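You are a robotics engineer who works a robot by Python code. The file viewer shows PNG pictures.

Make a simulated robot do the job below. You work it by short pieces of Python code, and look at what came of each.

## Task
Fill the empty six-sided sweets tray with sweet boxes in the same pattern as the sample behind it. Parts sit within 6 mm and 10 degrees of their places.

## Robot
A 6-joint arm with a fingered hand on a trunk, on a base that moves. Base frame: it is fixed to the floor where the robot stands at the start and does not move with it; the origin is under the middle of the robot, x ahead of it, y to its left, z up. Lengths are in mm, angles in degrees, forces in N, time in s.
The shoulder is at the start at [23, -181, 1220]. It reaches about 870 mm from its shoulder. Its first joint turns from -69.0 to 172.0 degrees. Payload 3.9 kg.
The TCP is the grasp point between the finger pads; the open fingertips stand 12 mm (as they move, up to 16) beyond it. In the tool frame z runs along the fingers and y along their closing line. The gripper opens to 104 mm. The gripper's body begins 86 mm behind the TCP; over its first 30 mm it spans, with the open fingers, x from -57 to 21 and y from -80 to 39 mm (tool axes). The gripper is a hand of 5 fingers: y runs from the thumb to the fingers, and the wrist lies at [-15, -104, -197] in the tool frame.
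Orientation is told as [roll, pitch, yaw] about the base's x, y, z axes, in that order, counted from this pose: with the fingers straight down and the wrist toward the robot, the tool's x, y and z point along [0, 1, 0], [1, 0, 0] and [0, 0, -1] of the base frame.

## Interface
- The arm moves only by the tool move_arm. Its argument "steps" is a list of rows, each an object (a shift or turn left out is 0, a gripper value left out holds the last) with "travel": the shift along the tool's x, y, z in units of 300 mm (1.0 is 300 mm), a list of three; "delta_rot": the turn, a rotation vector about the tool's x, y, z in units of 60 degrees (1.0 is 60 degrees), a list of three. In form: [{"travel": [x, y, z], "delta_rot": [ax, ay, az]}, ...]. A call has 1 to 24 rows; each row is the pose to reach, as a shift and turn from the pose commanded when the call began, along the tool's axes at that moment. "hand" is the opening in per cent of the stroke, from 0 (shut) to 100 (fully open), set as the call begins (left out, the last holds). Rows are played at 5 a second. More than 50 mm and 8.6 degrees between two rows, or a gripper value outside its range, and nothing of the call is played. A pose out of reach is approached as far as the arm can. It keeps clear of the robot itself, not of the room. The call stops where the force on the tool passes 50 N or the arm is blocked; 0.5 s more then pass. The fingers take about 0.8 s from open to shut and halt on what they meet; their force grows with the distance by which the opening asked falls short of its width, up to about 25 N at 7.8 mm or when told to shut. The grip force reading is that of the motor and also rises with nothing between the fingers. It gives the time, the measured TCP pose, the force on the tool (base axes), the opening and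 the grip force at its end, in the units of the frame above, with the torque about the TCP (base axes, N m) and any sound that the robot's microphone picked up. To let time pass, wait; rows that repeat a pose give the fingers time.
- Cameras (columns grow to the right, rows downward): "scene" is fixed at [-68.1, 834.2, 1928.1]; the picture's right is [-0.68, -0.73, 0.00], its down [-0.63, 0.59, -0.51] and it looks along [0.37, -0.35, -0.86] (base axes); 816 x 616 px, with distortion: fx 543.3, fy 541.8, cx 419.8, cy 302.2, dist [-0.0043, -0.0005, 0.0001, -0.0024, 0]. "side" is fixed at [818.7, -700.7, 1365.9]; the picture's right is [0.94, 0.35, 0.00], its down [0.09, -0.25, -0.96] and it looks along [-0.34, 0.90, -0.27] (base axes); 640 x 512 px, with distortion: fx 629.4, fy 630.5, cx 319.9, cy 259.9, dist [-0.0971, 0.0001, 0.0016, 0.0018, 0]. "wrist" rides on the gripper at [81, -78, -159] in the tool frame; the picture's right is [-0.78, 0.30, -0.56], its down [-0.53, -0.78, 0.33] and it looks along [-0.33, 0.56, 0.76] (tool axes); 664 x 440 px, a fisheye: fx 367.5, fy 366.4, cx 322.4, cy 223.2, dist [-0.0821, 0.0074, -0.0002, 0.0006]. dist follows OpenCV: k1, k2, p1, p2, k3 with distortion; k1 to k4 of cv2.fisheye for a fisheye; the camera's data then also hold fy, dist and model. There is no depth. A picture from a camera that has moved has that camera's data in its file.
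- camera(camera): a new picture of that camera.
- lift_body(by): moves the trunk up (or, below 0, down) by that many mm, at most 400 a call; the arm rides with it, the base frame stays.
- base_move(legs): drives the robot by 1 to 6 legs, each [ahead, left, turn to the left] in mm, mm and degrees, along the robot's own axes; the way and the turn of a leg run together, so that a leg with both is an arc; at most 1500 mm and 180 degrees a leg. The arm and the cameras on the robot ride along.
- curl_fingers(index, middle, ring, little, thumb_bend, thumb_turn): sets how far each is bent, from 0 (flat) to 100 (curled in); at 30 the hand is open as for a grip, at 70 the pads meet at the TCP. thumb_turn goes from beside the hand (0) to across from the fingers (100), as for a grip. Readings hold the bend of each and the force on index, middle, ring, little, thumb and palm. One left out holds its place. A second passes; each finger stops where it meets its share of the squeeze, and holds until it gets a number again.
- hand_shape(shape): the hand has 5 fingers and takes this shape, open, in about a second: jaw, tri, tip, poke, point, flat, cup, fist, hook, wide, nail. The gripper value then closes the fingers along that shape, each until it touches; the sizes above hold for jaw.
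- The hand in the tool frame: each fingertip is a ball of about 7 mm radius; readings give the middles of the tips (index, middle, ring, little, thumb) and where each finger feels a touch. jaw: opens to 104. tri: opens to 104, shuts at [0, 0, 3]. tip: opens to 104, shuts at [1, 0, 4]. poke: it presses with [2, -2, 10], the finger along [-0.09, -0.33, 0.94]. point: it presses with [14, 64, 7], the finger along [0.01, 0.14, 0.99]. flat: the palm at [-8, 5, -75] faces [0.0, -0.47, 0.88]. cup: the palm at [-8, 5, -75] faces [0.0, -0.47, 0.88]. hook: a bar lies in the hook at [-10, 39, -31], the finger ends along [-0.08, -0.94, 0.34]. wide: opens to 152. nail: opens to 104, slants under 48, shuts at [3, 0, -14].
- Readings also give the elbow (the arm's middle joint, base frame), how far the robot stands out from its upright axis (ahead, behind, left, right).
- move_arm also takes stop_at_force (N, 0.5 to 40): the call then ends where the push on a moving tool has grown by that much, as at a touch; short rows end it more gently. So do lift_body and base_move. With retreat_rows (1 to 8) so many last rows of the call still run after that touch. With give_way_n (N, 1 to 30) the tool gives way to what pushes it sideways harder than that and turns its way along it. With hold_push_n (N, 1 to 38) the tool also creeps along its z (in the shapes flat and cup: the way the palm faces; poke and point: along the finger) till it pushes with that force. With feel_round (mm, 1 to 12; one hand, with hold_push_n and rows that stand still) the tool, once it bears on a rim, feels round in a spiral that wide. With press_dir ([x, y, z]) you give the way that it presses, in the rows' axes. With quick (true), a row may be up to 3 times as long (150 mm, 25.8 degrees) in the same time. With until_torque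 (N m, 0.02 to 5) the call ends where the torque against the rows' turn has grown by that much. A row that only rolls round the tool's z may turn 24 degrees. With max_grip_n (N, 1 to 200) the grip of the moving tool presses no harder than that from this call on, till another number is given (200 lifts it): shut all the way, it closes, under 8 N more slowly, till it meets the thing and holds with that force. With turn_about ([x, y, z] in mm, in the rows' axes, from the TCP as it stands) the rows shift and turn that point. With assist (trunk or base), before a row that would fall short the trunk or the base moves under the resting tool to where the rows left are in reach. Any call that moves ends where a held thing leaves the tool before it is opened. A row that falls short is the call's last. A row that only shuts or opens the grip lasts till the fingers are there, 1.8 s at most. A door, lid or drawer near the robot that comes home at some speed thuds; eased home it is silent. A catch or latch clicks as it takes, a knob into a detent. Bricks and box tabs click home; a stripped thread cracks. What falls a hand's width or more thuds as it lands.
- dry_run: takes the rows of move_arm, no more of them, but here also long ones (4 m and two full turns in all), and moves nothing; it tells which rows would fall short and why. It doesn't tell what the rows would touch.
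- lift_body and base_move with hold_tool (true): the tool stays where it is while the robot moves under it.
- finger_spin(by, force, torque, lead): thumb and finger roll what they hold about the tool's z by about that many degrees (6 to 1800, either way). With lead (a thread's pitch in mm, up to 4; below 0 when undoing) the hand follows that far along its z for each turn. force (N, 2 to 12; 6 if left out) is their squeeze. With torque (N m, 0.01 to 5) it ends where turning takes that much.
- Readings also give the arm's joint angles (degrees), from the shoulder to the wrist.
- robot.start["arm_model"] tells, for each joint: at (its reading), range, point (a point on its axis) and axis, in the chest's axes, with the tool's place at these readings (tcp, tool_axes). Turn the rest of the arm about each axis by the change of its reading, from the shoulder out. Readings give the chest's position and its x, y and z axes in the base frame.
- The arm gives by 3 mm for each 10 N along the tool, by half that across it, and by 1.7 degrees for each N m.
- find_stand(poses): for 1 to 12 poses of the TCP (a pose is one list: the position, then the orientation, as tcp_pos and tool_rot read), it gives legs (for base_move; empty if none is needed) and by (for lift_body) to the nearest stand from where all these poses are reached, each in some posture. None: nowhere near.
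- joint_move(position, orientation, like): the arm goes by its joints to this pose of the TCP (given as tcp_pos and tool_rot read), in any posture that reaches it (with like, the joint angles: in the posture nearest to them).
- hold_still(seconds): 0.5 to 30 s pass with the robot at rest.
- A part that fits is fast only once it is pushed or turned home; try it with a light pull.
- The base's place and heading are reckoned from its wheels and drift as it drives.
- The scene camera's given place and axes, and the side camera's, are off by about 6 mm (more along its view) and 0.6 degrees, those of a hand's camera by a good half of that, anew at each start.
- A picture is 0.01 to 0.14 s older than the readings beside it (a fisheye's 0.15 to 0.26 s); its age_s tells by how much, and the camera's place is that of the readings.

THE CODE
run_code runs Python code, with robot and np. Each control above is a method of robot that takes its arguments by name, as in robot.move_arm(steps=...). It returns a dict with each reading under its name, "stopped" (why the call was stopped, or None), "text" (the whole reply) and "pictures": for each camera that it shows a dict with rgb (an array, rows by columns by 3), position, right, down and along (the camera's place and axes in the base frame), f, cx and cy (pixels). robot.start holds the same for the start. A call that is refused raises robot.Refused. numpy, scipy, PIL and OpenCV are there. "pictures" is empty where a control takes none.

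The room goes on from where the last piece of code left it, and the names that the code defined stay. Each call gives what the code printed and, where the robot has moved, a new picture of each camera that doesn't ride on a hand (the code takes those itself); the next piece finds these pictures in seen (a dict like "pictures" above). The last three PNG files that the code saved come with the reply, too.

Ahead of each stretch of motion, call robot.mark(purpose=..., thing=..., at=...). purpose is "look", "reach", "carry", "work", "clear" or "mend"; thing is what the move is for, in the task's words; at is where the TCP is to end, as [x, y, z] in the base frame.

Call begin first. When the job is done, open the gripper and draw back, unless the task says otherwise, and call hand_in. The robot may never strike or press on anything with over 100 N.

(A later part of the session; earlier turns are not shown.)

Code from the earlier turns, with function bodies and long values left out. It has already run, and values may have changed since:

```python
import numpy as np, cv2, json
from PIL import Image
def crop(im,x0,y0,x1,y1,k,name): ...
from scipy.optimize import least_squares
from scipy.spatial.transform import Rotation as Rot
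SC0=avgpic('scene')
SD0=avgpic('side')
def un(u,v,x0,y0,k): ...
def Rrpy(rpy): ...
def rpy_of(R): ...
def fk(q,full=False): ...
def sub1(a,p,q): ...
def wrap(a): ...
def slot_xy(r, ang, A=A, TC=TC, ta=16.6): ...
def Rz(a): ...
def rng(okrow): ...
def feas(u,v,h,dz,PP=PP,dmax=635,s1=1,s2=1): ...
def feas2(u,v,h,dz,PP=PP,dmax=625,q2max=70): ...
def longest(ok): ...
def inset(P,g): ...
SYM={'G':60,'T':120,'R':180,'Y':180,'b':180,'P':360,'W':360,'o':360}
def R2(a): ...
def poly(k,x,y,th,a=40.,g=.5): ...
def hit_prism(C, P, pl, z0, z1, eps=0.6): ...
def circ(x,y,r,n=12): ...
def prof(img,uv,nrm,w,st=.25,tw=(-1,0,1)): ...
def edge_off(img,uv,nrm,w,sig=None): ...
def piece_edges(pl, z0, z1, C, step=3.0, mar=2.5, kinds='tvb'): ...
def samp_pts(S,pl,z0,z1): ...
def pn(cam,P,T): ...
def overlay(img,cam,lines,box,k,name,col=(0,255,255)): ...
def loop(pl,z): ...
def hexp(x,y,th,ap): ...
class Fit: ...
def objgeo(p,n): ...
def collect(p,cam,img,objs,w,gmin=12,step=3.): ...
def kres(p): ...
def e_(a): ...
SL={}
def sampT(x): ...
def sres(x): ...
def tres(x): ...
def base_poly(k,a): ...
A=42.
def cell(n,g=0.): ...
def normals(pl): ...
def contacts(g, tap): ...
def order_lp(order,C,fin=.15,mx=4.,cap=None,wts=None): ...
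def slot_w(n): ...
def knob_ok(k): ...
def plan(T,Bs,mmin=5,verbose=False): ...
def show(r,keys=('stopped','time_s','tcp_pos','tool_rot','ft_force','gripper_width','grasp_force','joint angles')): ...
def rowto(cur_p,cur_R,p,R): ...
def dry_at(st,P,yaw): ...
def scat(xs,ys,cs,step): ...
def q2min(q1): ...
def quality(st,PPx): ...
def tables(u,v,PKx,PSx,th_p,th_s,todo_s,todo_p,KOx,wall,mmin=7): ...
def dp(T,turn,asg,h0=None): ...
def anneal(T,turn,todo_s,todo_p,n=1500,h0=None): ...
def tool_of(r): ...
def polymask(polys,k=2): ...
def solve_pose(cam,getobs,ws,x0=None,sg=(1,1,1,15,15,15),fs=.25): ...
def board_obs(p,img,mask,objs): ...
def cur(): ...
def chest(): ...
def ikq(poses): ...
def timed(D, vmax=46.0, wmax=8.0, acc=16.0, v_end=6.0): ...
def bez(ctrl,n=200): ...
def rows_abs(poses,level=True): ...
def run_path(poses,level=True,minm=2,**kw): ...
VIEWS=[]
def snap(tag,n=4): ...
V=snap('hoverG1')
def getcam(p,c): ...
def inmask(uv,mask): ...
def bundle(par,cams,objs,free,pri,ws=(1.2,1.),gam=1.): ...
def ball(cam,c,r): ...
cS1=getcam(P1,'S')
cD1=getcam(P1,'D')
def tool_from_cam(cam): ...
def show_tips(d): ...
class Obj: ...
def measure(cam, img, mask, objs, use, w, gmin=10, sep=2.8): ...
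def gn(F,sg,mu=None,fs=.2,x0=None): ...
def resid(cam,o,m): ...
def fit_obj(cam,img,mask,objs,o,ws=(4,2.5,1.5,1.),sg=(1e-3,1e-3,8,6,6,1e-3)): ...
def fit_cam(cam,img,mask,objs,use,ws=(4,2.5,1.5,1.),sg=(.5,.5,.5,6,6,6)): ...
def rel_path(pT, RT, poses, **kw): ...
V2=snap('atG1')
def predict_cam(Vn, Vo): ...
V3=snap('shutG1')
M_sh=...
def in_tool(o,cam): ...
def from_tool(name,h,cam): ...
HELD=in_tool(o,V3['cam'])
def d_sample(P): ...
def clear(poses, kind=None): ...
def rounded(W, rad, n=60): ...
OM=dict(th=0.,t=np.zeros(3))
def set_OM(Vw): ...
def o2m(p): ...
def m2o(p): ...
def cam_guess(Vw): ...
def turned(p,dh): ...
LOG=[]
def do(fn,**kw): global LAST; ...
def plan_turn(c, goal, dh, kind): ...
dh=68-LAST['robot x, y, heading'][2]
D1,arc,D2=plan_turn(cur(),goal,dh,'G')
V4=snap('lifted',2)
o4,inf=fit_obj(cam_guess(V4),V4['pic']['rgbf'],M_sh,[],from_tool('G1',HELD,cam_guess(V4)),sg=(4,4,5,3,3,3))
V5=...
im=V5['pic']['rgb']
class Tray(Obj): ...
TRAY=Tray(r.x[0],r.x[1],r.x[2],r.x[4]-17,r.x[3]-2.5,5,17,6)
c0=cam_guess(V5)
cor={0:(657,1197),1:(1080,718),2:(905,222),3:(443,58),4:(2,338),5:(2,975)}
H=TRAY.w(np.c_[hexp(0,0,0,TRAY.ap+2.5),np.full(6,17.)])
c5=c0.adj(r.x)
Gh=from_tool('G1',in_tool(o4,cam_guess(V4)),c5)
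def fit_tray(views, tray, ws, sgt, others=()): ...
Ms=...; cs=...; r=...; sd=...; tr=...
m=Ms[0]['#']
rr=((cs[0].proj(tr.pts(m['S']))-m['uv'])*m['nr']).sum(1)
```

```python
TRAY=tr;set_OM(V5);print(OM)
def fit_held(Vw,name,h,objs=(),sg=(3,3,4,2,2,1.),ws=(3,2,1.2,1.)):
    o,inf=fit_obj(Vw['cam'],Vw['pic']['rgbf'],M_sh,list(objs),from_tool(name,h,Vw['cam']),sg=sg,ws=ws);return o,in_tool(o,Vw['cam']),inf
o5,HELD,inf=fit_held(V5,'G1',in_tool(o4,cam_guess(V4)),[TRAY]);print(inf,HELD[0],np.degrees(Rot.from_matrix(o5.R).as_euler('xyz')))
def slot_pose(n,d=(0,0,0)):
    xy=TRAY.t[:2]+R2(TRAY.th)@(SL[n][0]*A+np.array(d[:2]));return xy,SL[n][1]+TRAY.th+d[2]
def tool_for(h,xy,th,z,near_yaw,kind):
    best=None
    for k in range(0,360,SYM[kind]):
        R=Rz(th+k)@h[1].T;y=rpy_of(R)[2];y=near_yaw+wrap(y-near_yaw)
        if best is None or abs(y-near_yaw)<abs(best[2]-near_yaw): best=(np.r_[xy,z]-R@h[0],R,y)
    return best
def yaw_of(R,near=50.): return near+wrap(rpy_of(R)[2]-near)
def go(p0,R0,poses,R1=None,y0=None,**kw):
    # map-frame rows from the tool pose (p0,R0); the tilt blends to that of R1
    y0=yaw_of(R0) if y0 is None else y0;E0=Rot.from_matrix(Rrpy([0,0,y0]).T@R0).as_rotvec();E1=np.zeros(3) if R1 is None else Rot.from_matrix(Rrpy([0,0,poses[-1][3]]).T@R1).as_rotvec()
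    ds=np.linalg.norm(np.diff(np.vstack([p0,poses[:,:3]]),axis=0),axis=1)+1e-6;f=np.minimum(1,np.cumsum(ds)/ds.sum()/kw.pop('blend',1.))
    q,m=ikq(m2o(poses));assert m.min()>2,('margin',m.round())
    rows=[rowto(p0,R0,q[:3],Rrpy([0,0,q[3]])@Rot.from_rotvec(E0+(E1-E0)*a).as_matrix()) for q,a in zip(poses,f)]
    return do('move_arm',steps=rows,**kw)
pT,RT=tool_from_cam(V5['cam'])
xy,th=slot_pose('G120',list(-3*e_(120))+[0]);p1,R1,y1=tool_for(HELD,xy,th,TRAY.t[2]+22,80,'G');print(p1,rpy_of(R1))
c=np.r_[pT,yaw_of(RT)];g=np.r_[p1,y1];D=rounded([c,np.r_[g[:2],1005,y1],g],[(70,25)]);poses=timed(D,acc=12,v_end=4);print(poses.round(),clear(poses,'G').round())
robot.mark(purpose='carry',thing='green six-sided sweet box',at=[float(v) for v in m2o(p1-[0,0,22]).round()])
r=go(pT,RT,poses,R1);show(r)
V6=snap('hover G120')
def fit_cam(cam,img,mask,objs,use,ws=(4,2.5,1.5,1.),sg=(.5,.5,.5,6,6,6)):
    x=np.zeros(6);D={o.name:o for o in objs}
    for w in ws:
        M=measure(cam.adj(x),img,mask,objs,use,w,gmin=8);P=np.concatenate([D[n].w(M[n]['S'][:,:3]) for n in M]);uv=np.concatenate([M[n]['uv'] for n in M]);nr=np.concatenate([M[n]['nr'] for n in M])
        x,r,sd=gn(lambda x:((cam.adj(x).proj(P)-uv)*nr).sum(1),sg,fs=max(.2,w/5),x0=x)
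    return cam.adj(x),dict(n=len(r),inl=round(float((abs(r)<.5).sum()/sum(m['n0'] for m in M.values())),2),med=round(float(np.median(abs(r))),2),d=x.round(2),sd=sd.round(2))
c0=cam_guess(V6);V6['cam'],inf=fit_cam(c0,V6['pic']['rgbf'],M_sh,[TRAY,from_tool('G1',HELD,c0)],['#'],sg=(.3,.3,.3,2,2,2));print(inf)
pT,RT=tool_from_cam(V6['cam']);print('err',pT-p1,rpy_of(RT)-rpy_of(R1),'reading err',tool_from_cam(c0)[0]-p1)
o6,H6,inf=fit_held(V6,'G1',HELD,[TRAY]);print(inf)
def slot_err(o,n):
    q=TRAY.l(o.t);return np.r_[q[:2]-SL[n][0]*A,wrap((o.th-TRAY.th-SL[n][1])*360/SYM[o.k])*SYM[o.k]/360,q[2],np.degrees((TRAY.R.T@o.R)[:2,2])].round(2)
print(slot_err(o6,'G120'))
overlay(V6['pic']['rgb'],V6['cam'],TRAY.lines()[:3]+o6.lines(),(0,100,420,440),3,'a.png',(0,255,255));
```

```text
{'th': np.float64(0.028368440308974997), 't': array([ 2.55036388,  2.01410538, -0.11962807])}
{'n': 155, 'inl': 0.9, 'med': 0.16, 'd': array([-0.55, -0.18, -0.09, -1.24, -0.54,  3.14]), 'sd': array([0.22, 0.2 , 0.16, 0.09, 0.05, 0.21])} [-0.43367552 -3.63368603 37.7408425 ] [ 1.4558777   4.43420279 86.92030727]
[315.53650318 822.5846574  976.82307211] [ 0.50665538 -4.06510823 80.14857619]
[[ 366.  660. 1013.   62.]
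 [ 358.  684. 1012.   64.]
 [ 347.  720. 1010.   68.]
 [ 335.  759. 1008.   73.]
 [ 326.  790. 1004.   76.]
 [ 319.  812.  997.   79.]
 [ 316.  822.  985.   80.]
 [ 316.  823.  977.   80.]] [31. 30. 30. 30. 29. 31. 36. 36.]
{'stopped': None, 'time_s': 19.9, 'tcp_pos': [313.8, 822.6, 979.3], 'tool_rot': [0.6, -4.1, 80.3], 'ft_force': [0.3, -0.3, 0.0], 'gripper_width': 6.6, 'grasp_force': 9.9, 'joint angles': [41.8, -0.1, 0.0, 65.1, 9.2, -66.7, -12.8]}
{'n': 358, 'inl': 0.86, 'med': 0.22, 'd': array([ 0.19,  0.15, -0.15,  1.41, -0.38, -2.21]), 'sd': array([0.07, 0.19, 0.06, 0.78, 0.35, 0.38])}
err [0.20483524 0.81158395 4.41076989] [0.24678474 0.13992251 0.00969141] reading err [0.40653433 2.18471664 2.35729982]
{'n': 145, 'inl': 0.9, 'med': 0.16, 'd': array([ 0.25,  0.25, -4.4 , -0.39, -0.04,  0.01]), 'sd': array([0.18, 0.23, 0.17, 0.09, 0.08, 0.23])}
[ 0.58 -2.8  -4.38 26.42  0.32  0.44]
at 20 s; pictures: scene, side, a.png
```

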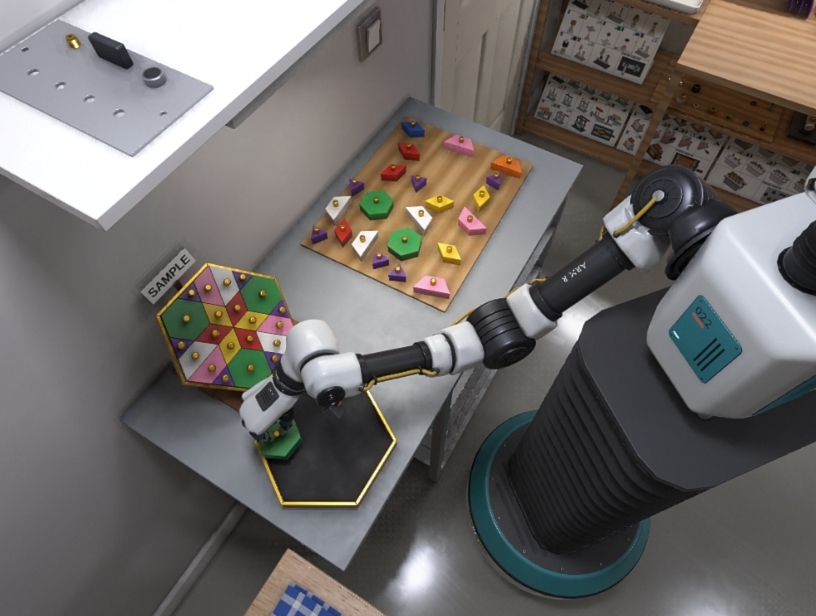

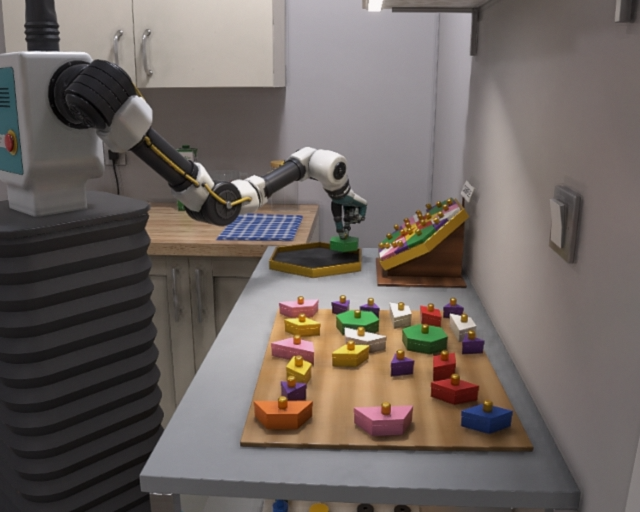

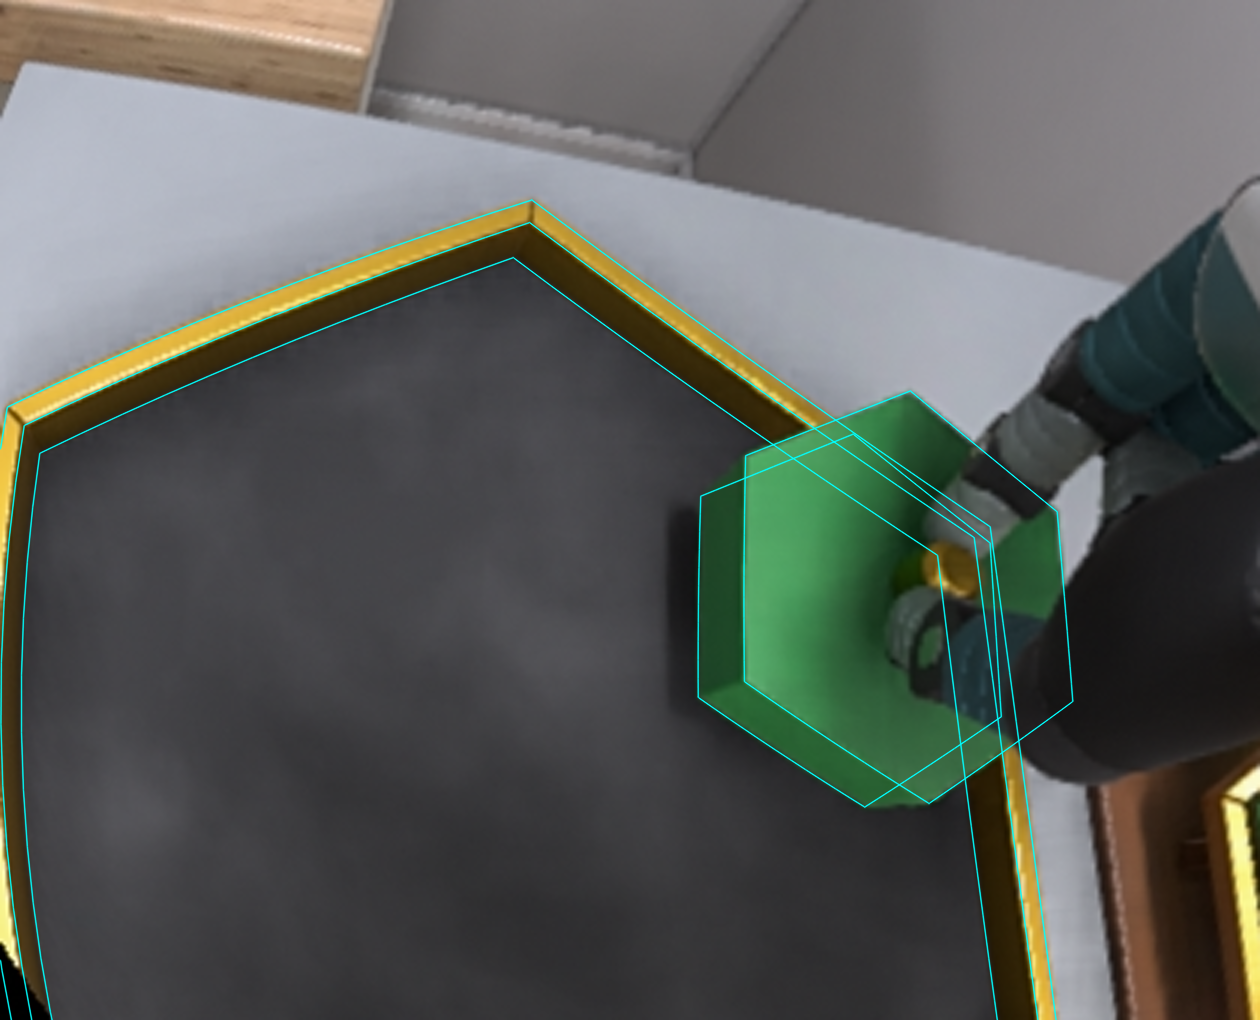

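```python
for l in LOG:
    a=l['after'];print(l['fn'],a['time_s'],a['gripper_width'],a['bend'],a['finger forces'],a['fingertips'][0],a['fingertips'][4],a.get('touch'),a['ft_force'])
Image.fromarray(np.hstack([cv2.resize(v['pic']['rgb'][220:350,270:370],None,fx=4.5,fy=4.5,interpolation=cv2.INTER_CUBIC) for v in(V3,V4,V5,V6)])).save('a.png')
```

```text
move_arm 15.8 7.6 [67.0, 100.0, 100.0, 100.0, 65.0, 100.0] [9.2, 0.0, 0.1, 0.0, 9.3, 0.0] [2.0, 10.6, 3.7] [-0.3, -12.9, 2.8] [[0.1, 6.1, 4.4], None, None, None, [0.2, -7.3, 3.2]] [0.5, -0.1, -1.1]
base_move 17.9 7.6 [67.0, 100.0, 100.0, 100.0, 65.0, 100.0] [9.1, 0.0, 0.1, 0.0, 9.2, 0.0] [1.2, 8.9, 4.2] [-0.1, -13.2, 2.1] [[-0.5, 5.0, 4.5], None, None, None, [0.2, -7.9, 3.4]] [0.3, 0.5, -1.2]
move_arm 19.9 6.6 [67.0, 100.0, 100.0, 100.0, 66.0, 100.0] [9.3, 0.0, 0.1, 0.0, 9.4, 0.1] [1.2, 10.2, 3.9] [1.3, -12.8, 2.5] [[-0.7, 5.8, 4.3], None, None, None, [0.9, -6.7, 2.7]] [0.3, -0.3, 0.0]
at 20 s; pictures: a.png
```

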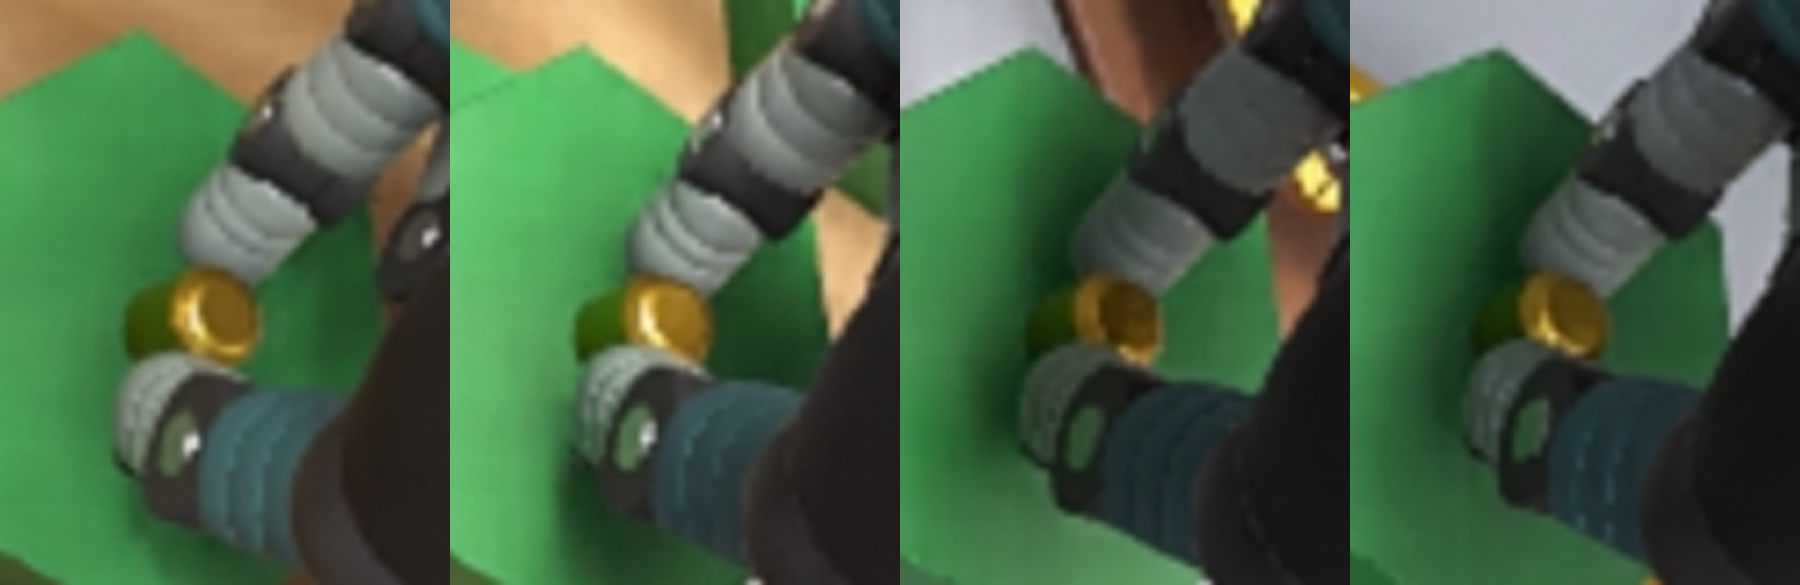

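```python
HELD=H6;set_OM(V6)
xy,th=slot_pose('G120',list(-3.5*e_(120))+[0]);p1,R1,y1=tool_for(HELD,xy,th,TRAY.t[2]+2.5,80,'G')
c=np.r_[pT,yaw_of(RT)];g=np.r_[p1,y1];D=rounded([c,np.r_[g[:2],c[2]-6,y1],g],[(8,8)]);poses=timed(D,vmax=10,wmax=3,acc=5,v_end=2);print(poses.round(1))
robot.mark(purpose='carry',thing='green six-sided sweet box',at=[float(v) for v in m2o(p1).round()])
r=go(pT,RT,poses,R1,max_grip_n=4,stop_at_force=4);show(r);print(r['finger forces'])
V7=snap('low G120')
c0=cam_guess(V7);V7['cam'],inf=fit_cam(c0,V7['pic']['rgbf'],M_sh,[TRAY,from_tool('G1',HELD,c0)],['#'],sg=(.2,.2,.2,1.5,1.5,1.5));print(inf)
pT,RT=tool_from_cam(V7['cam']);print('err',pT-p1,rpy_of(RT)-rpy_of(R1),'reading err',tool_from_cam(c0)[0]-p1)
o7,H7,inf=fit_held(V7,'G1',HELD,[TRAY]);print(inf);print(slot_err(o7,'G120'))
overlay(V7['pic']['rgb'],V7['cam'],TRAY.lines()[:3]+o7.lines(),(170,170,420,440),5,'a.png',(0,255,255));
```

```text
[[315.6 822.7 977.   83. ]
 [315.4 822.4 967.9  84.6]
 [315.4 822.4 960.9  84.6]
 [315.4 822.4 957.3  84.6]]
{'stopped': None, 'time_s': 21.9, 'tcp_pos': [313.1, 818.1, 954.7], 'tool_rot': [0.1, -4.2, 84.4], 'ft_force': [-1.0, -0.5, 0.9], 'gripper_width': 9.3, 'grasp_force': 3.3, 'joint angles': [41.1, 0.9, 0.0, 62.4, 13.0, -64.2, -18.4]}
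[4.3, 0.0, 0.0, 0.0, 4.4, 0.0]
{'n': 335, 'inl': 0.8, 'med': 0.25, 'd': array([ 0.07,  0.08,  0.01, -0.75, -0.64,  1.6 ]), 'sd': array([0.07, 0.15, 0.06, 0.59, 0.36, 0.38])}
err [-0.81869022 -2.41847184 -2.22599647] [-0.07851123 -0.26568376 -0.30160443] reading err [-0.40942665 -3.45876773 -0.6783369 ]
{'n': 143, 'inl': 0.97, 'med': 0.12, 'd': array([-0.32,  0.88,  2.36,  0.1 , -0.32,  0.44]), 'sd': array([0.21, 0.2 , 0.17, 0.09, 0.09, 0.26])}
[ 4.04 -4.79  2.05  0.72  0.15  0.76]
at 22 s; pictures: scene, side, a.png
```

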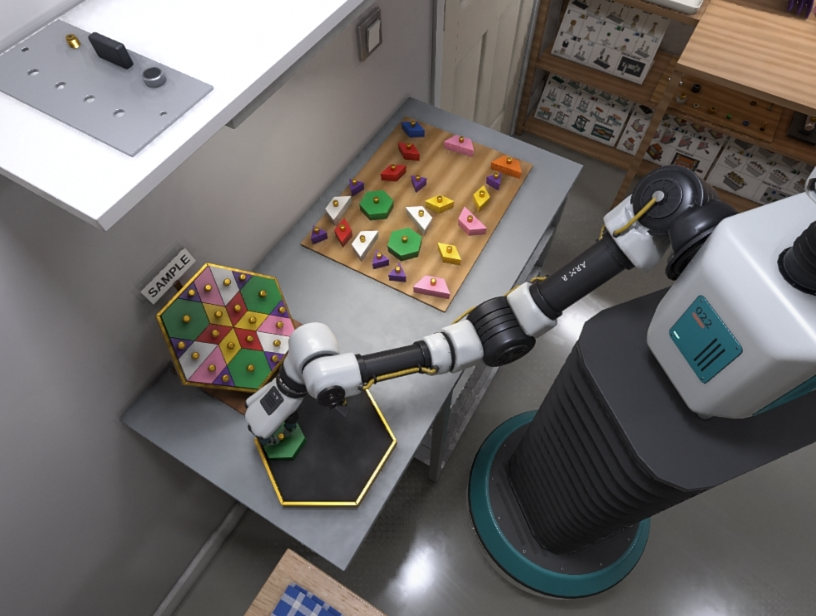

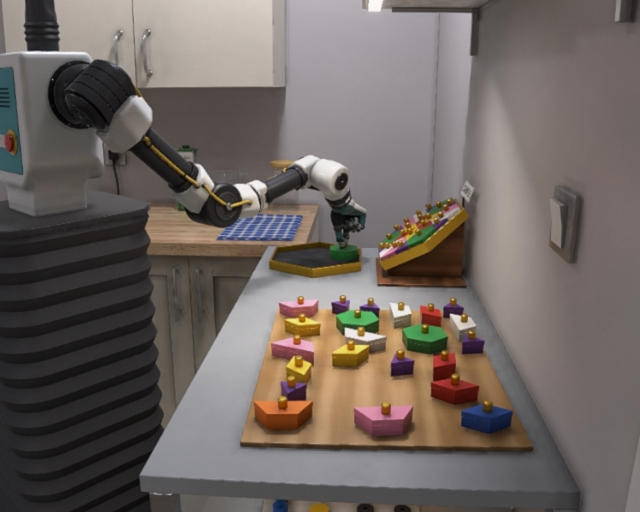

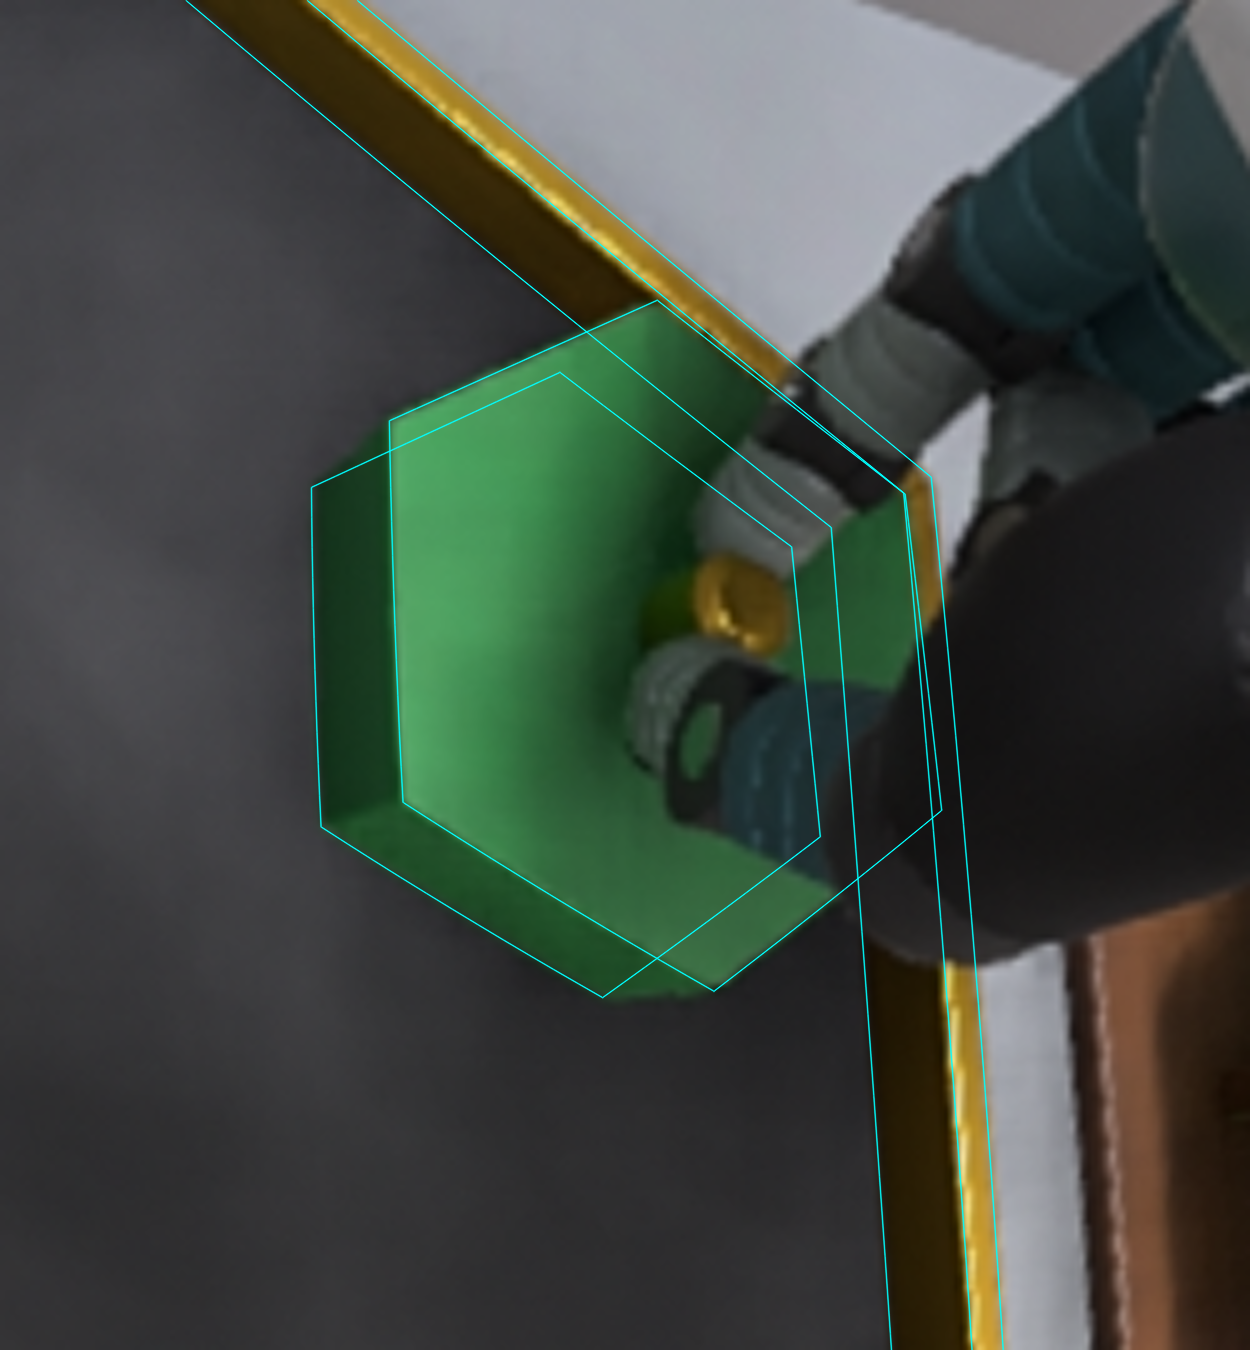

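```python
def app(C,row): return C[0]+C[1]@np.array(row['travel'])*300,C[1]@Rot.from_rotvec(np.radians(np.array(row['delta_rot'])*60)).as_matrix()
def basepose(rd): b=rd['robot x, y, heading'];return np.r_[b[:2],0],Rz(b[2])
rd0=VIEWS[0]['read'];Cc=(np.array(rd0['tcp_pos']),Rrpy([0,0,rd0['tool_rot'][2]]))
tg=np.r_[621.38,98.87,951.9]
pa,Ra=tool_from_cam(V['cam']);pb,Rb=tool_from_cam(V2['cam'])
seq=[(rowto(*tool_of(rd0),[587.5,100.2,985],Rrpy([0,0,10])),V),(rowto(pa,Ra,tg,Rrpy([0,0,10])),V2),(rowto(pb,Rb,tg,Rb),V3),(LOG[0]['kw']['steps'][-1],V4),(None,V5),(LOG[2]['kw']['steps'][-1],V6),(LOG[3]['kw']['steps'][-1],V7)]
def jac(q):
    p,R,J=fk(q,True);return np.array([np.r_[np.cross(J[i][1],p-J[i][0])*np.pi/180,J[i][1]] for i in(0,1,3,4,5,6)]).T
prev=rd0
for row,Vw in seq:
    rd=Vw['read']
    if row is None:
        t0_,R0_=basepose(prev);t1_,R1_=basepose(rd);Cc=(t1_+R1_@R0_.T@(Cc[0]-t0_),R1_@R0_.T@Cc[1])
    else: Cc=app(Cc,row)
    p_,R_=tool_of(rd);e=np.r_[p_-Cc[0],np.degrees(Rot.from_matrix(R_@Cc[1].T).as_rotvec())];Rc=np.array(rd['chest axes']).T;q=np.array(rd['joint angles'])
    f=Rc@fk(q)[0]+rd['chest position']
    print(Vw['tag'],'read-cmd',e.round(2),'fk-read',(f-p_).round(1),'vis-cmd',(tool_from_cam(Vw['cam'])[0]-Cc[0]).round(1) if 'cam' in Vw else None,'camrep-read',(R_.T@(Vw['pic']['position']-p_)).round(1));print('   dq',np.linalg.solve(jac(q),np.r_[Rc.T@e[:3],Rc.T@e[3:]]).round(2),'move',(q-prev['joint angles'])[[0,1,3,4,5,6]].round(1),rd['chest position']);prev=rd
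CMD=Cc
```

```text
hoverG1 read-cmd [ 0.11  0.69 -0.02 -0.24 -0.05 -0.  ] fk-read [-2.8  2.5  2.2] vis-cmd [ 3.4  3.9 -2.9] camrep-read [  81.9  -77.2 -158.6]
   dq [ 0.2  -0.29 -0.01 -0.47 -0.25 -0.12] move [-21.3  13.2 -34.9  -5.6  46.4   5.8] [-146.5, 258.6, 1345.4]
atG1 read-cmd [-1.61  1.16  1.3   0.14 -0.03 -0.  ] fk-read [-3.4  1.1  3.3] vis-cmd [ 1.6  3.9 -2. ] camrep-read [  82.9  -79.3 -159.5]
   dq [-0.46  0.2   0.79  0.12 -0.18  0.55] move [  7.2  -4.8 -12.5  -1.4   4.2  -8.4] [-146.3, 258.6, 1345.4]
shutG1 read-cmd [-2.66  1.39  2.15  0.14 -0.03 -0.  ] fk-read [-1.9  0.8  3.1] vis-cmd [ 1.2  3.6 -0.7] camrep-read [  81.7  -77.  -158.2]
   dq [-0.77  0.35  1.3   0.17 -0.34  0.87] move [ 0.6 -0.2 -0.8  0.   0.2 -0.5] [-146.4, 258.7, 1345.4]
lifted read-cmd [-2.13  0.13  3.03 -0.09  0.19  0.1 ] fk-read [-1.8  1.4  0.5] vis-cmd None camrep-read [  81.5  -76.9 -158.2]
   dq [ 0.14 -0.05  0.57  0.06 -0.9  -0.01] move [  1.6 -28.2  30.  -21.4 -27.   -6.3] [-146.1, 260.4, 1345.5]
turned read-cmd [-0.63  1.01  1.63 -0.23  0.03  0.2 ] fk-read [-2.6 -0.4  2.6] vis-cmd [1.6 3.2 1.5] camrep-read [  81.6  -78.6 -158.9]
   dq [ 0.43 -0.21 -0.14 -0.09 -0.5  -0.33] move [0.  0.1 0.  0.1 0.  0. ] [-132.8, 251.2, 1346.0]
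hover G120 read-cmd [-0.94  2.73  2.78 -0.39  0.24  0.39] fk-read [-4.2  2.1  1.6] vis-cmd [1.  3.5 4.7] camrep-read [  81.6  -78.  -158.7]
   dq [ 0.96 -0.1  -0.99  0.2  -0.47 -0.25] move [ 20.9 -15.2 -39.1  -0.5  21.7 -22.7] [-133.8, 254.8, 1346.1]
low G120 read-cmd [-1.51 -0.95  2.11 -0.18  0.27  0.08] fk-read [-3.3  2.6  2.1] vis-cmd [0.  0.9 2.5] camrep-read [  81.4  -76.5 -160.3]
   dq [-0.07 -0.02  0.61  0.1  -0.8   0.18] move [-0.7  1.  -2.7  3.8  2.5 -5.6] [-134.2, 254.6, 1346.2]
at 22 s; pictures: none, as the robot has not moved
```

```python
HELD=H7;set_OM(V7)
xy,th=slot_pose('G120',list(2.2*e_(120))+[0]);p1,R1,y1=tool_for(HELD,xy,th,TRAY.t[2]+.2,80,'G')
c=np.r_[pT,yaw_of(RT)];g=np.r_[p1,y1];poses=np.array([c+(g-c)*f for f in(.4,.7,.9,1.)]);poses[:2,3]=[(c[3]+y1)/2,y1];poses[2,3]=y1
robot.mark(purpose='carry',thing='green six-sided sweet box',at=[float(v) for v in m2o(p1).round()])
r=go(pT,RT,poses,R1,stop_at_force=2.5,blend=.6);show(r);print(r['finger forces'])
V8=snap('home G120')
c0=cam_guess(V8);V8['cam'],inf=fit_cam(c0,V8['pic']['rgbf'],M_sh,[TRAY,from_tool('G1',HELD,c0)],['#'],sg=(.2,.2,.2,1.5,1.5,1.5));print(inf)
pT,RT=tool_from_cam(V8['cam']);print('err',pT-p1,rpy_of(RT)-rpy_of(R1),'reading err',tool_from_cam(c0)[0]-p1)
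o8,H8,inf=fit_held(V8,'G1',HELD,[TRAY]);print(inf);print(slot_err(o8,'G120'))
overlay(V8['pic']['rgb'],V8['cam'],TRAY.lines()[:3]+o8.lines(),(170,170,420,440),5,'a.png',(0,255,255));
print([l['after']['robot x, y, heading'] for l in LOG])
```

```text
{'stopped': "stopped in row 3: the force on the tool changed by as much as was asked; the commanded pose now lies on the row's line, as far along as the tool got", 'time_s': 22.9, 'tcp_pos': [314.7, 821.1, 955.1], 'tool_rot': [-0.5, -4.2, 83.2], 'ft_force': [-0.7, 0.1, 2.0], 'gripper_width': 9.4, 'grasp_force': 4.0, 'joint angles': [41.2, 0.4, 0.0, 61.9, 11.4, -63.3, -17.2]}
[4.6, 0.1, 0.0, 0.0, 4.2, 0.0]
{'n': 319, 'inl': 0.85, 'med': 0.23, 'd': array([ 0.19,  0.1 ,  0.2 , -0.57, -0.04,  1.39]), 'sd': array([0.09, 0.15, 0.07, 0.59, 0.47, 0.48])}
err [-2.67351397 -3.72518705 -0.68578828] [0.02624292 0.32243533 0.87334999] reading err [-2.84931397 -3.81943778  0.90993307]
{'n': 152, 'inl': 0.99, 'med': 0.12, 'd': array([-0.08,  0.22,  0.81, -0.12, -0.48,  0.42]), 'sd': array([0.16, 0.21, 0.17, 0.08, 0.07, 0.2 ])}
[ 2.31 -2.16  1.69 -0.06 -0.3   0.38]
[[-120.7, 279.4, 35.3], [-123.4, 281.0, 67.9], [-123.4, 280.9, 67.9], [-123.4, 280.9, 67.9], [-123.4, 280.9, 67.9]]
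at 23 s; pictures: scene, side, a.png
```

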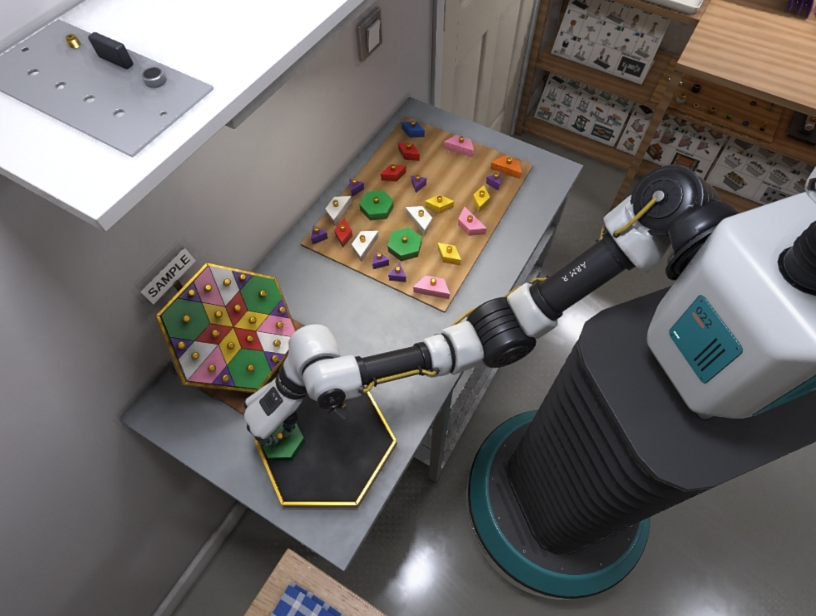

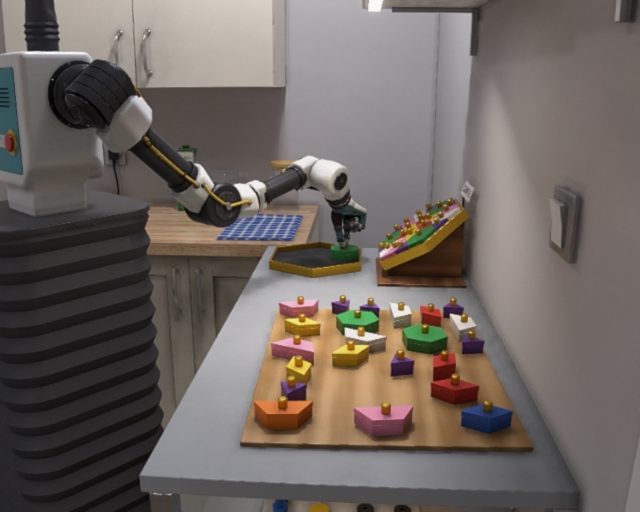

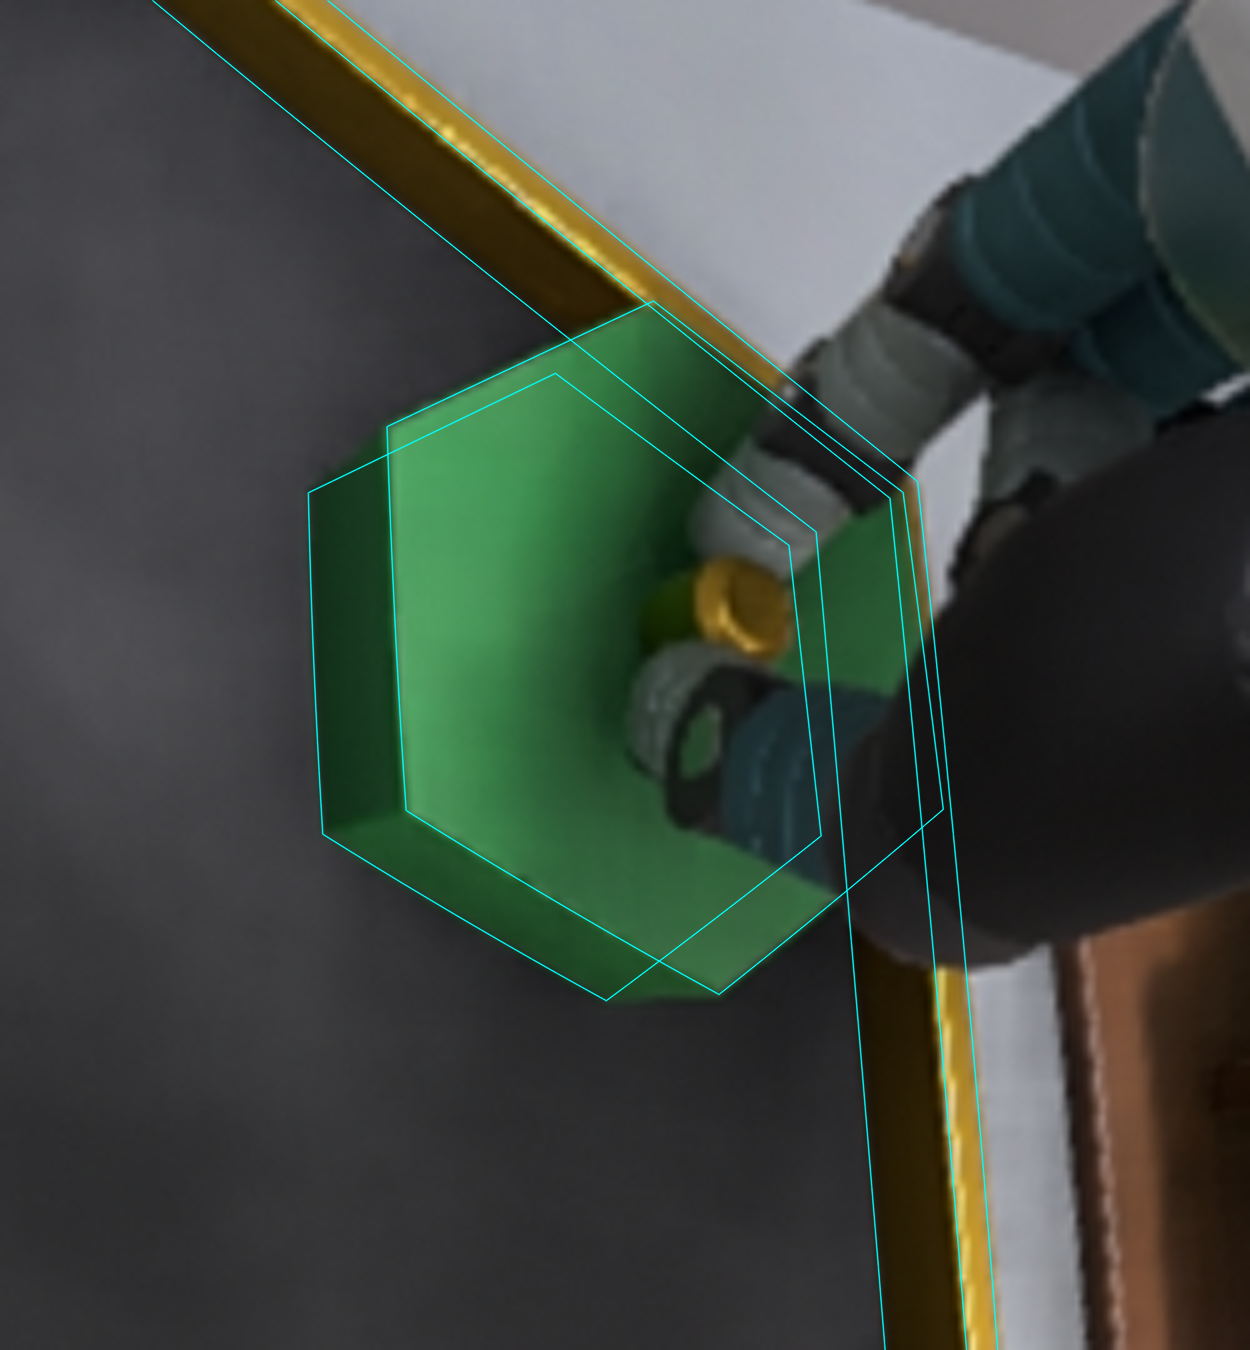

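```python
def look_tray(tag,name,h,placed=(),sg=(.2,.2,.2,1.5,1.5,1.5),ws=(4,2.5,1.5,1.),mask=None):
    Vw=snap(tag);c0=cam_guess(Vw);objs=[TRAY]+list(placed)
    Vw['cam'],inf=fit_cam(c0,Vw['pic']['rgbf'],M_sh,objs+[from_tool(name,h,c0)],[o.name for o in objs],sg=sg,ws=ws);print(' cam',inf)
    o,h2,inf=fit_held(Vw,name,h,objs);print(' held',inf);Vw['held']=o;set_OM(Vw);return Vw,o,h2
HELD=H8;set_OM(V8)
xy,th=slot_pose('G120',list(2.2*e_(120))+[0]);p1,R1,y1=tool_for(HELD,xy,th,TRAY.t[2]+.5,80,'G')
c=np.r_[pT,yaw_of(RT)];g=np.r_[p1,y1];poses=np.array([c+(g-c)*f for f in(.4,.8,1.)]);poses[:,2]=p1[2]
r=go(pT,RT,poses,R1,stop_at_force=6,blend=.6);show(r);print(r['finger forces'])
V9,o9,HELD=look_tray('home G120','G1',HELD);pT,RT=tool_from_cam(V9['cam']);print('err',pT-p1,rpy_of(RT)-rpy_of(R1));print(slot_err(o9,'G120'))
overlay(V9['pic']['rgb'],V9['cam'],TRAY.lines()[:3]+o9.lines(),(170,170,420,440),5,'a.png',(0,255,255));
```

```text
{'stopped': None, 'time_s': 24.0, 'tcp_pos': [316.7, 824.9, 955.3], 'tool_rot': [-0.9, -4.6, 81.2], 'ft_force': [-1.1, -1.4, 3.0], 'gripper_width': 9.7, 'grasp_force': 3.7, 'joint angles': [41.4, 0.0, 0.0, 61.0, 9.1, -61.6, -14.9]}
[4.0, 0.0, 0.0, 0.0, 6.3, 0.0]
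 cam {'n': 310, 'inl': 0.85, 'med': 0.24, 'd': array([0.32, 0.04, 0.07, 0.  , 0.1 , 0.26]), 'sd': array([0.09, 0.15, 0.08, 0.59, 0.47, 0.48])}
 held {'n': 142, 'inl': 0.96, 'med': 0.14, 'd': array([-0.35,  0.43,  1.74, -0.36, -0.33,  0.29]), 'sd': array([0.2 , 0.22, 0.17, 0.09, 0.08, 0.25])}
err [-0.3295745  -1.32874637 -0.92135424] [-0.16064925  0.05038687 -0.45313161]
[ 0.44  0.62  1.28 -0.12 -0.33  0.39]
at 24 s; pictures: scene, side, a.png
```

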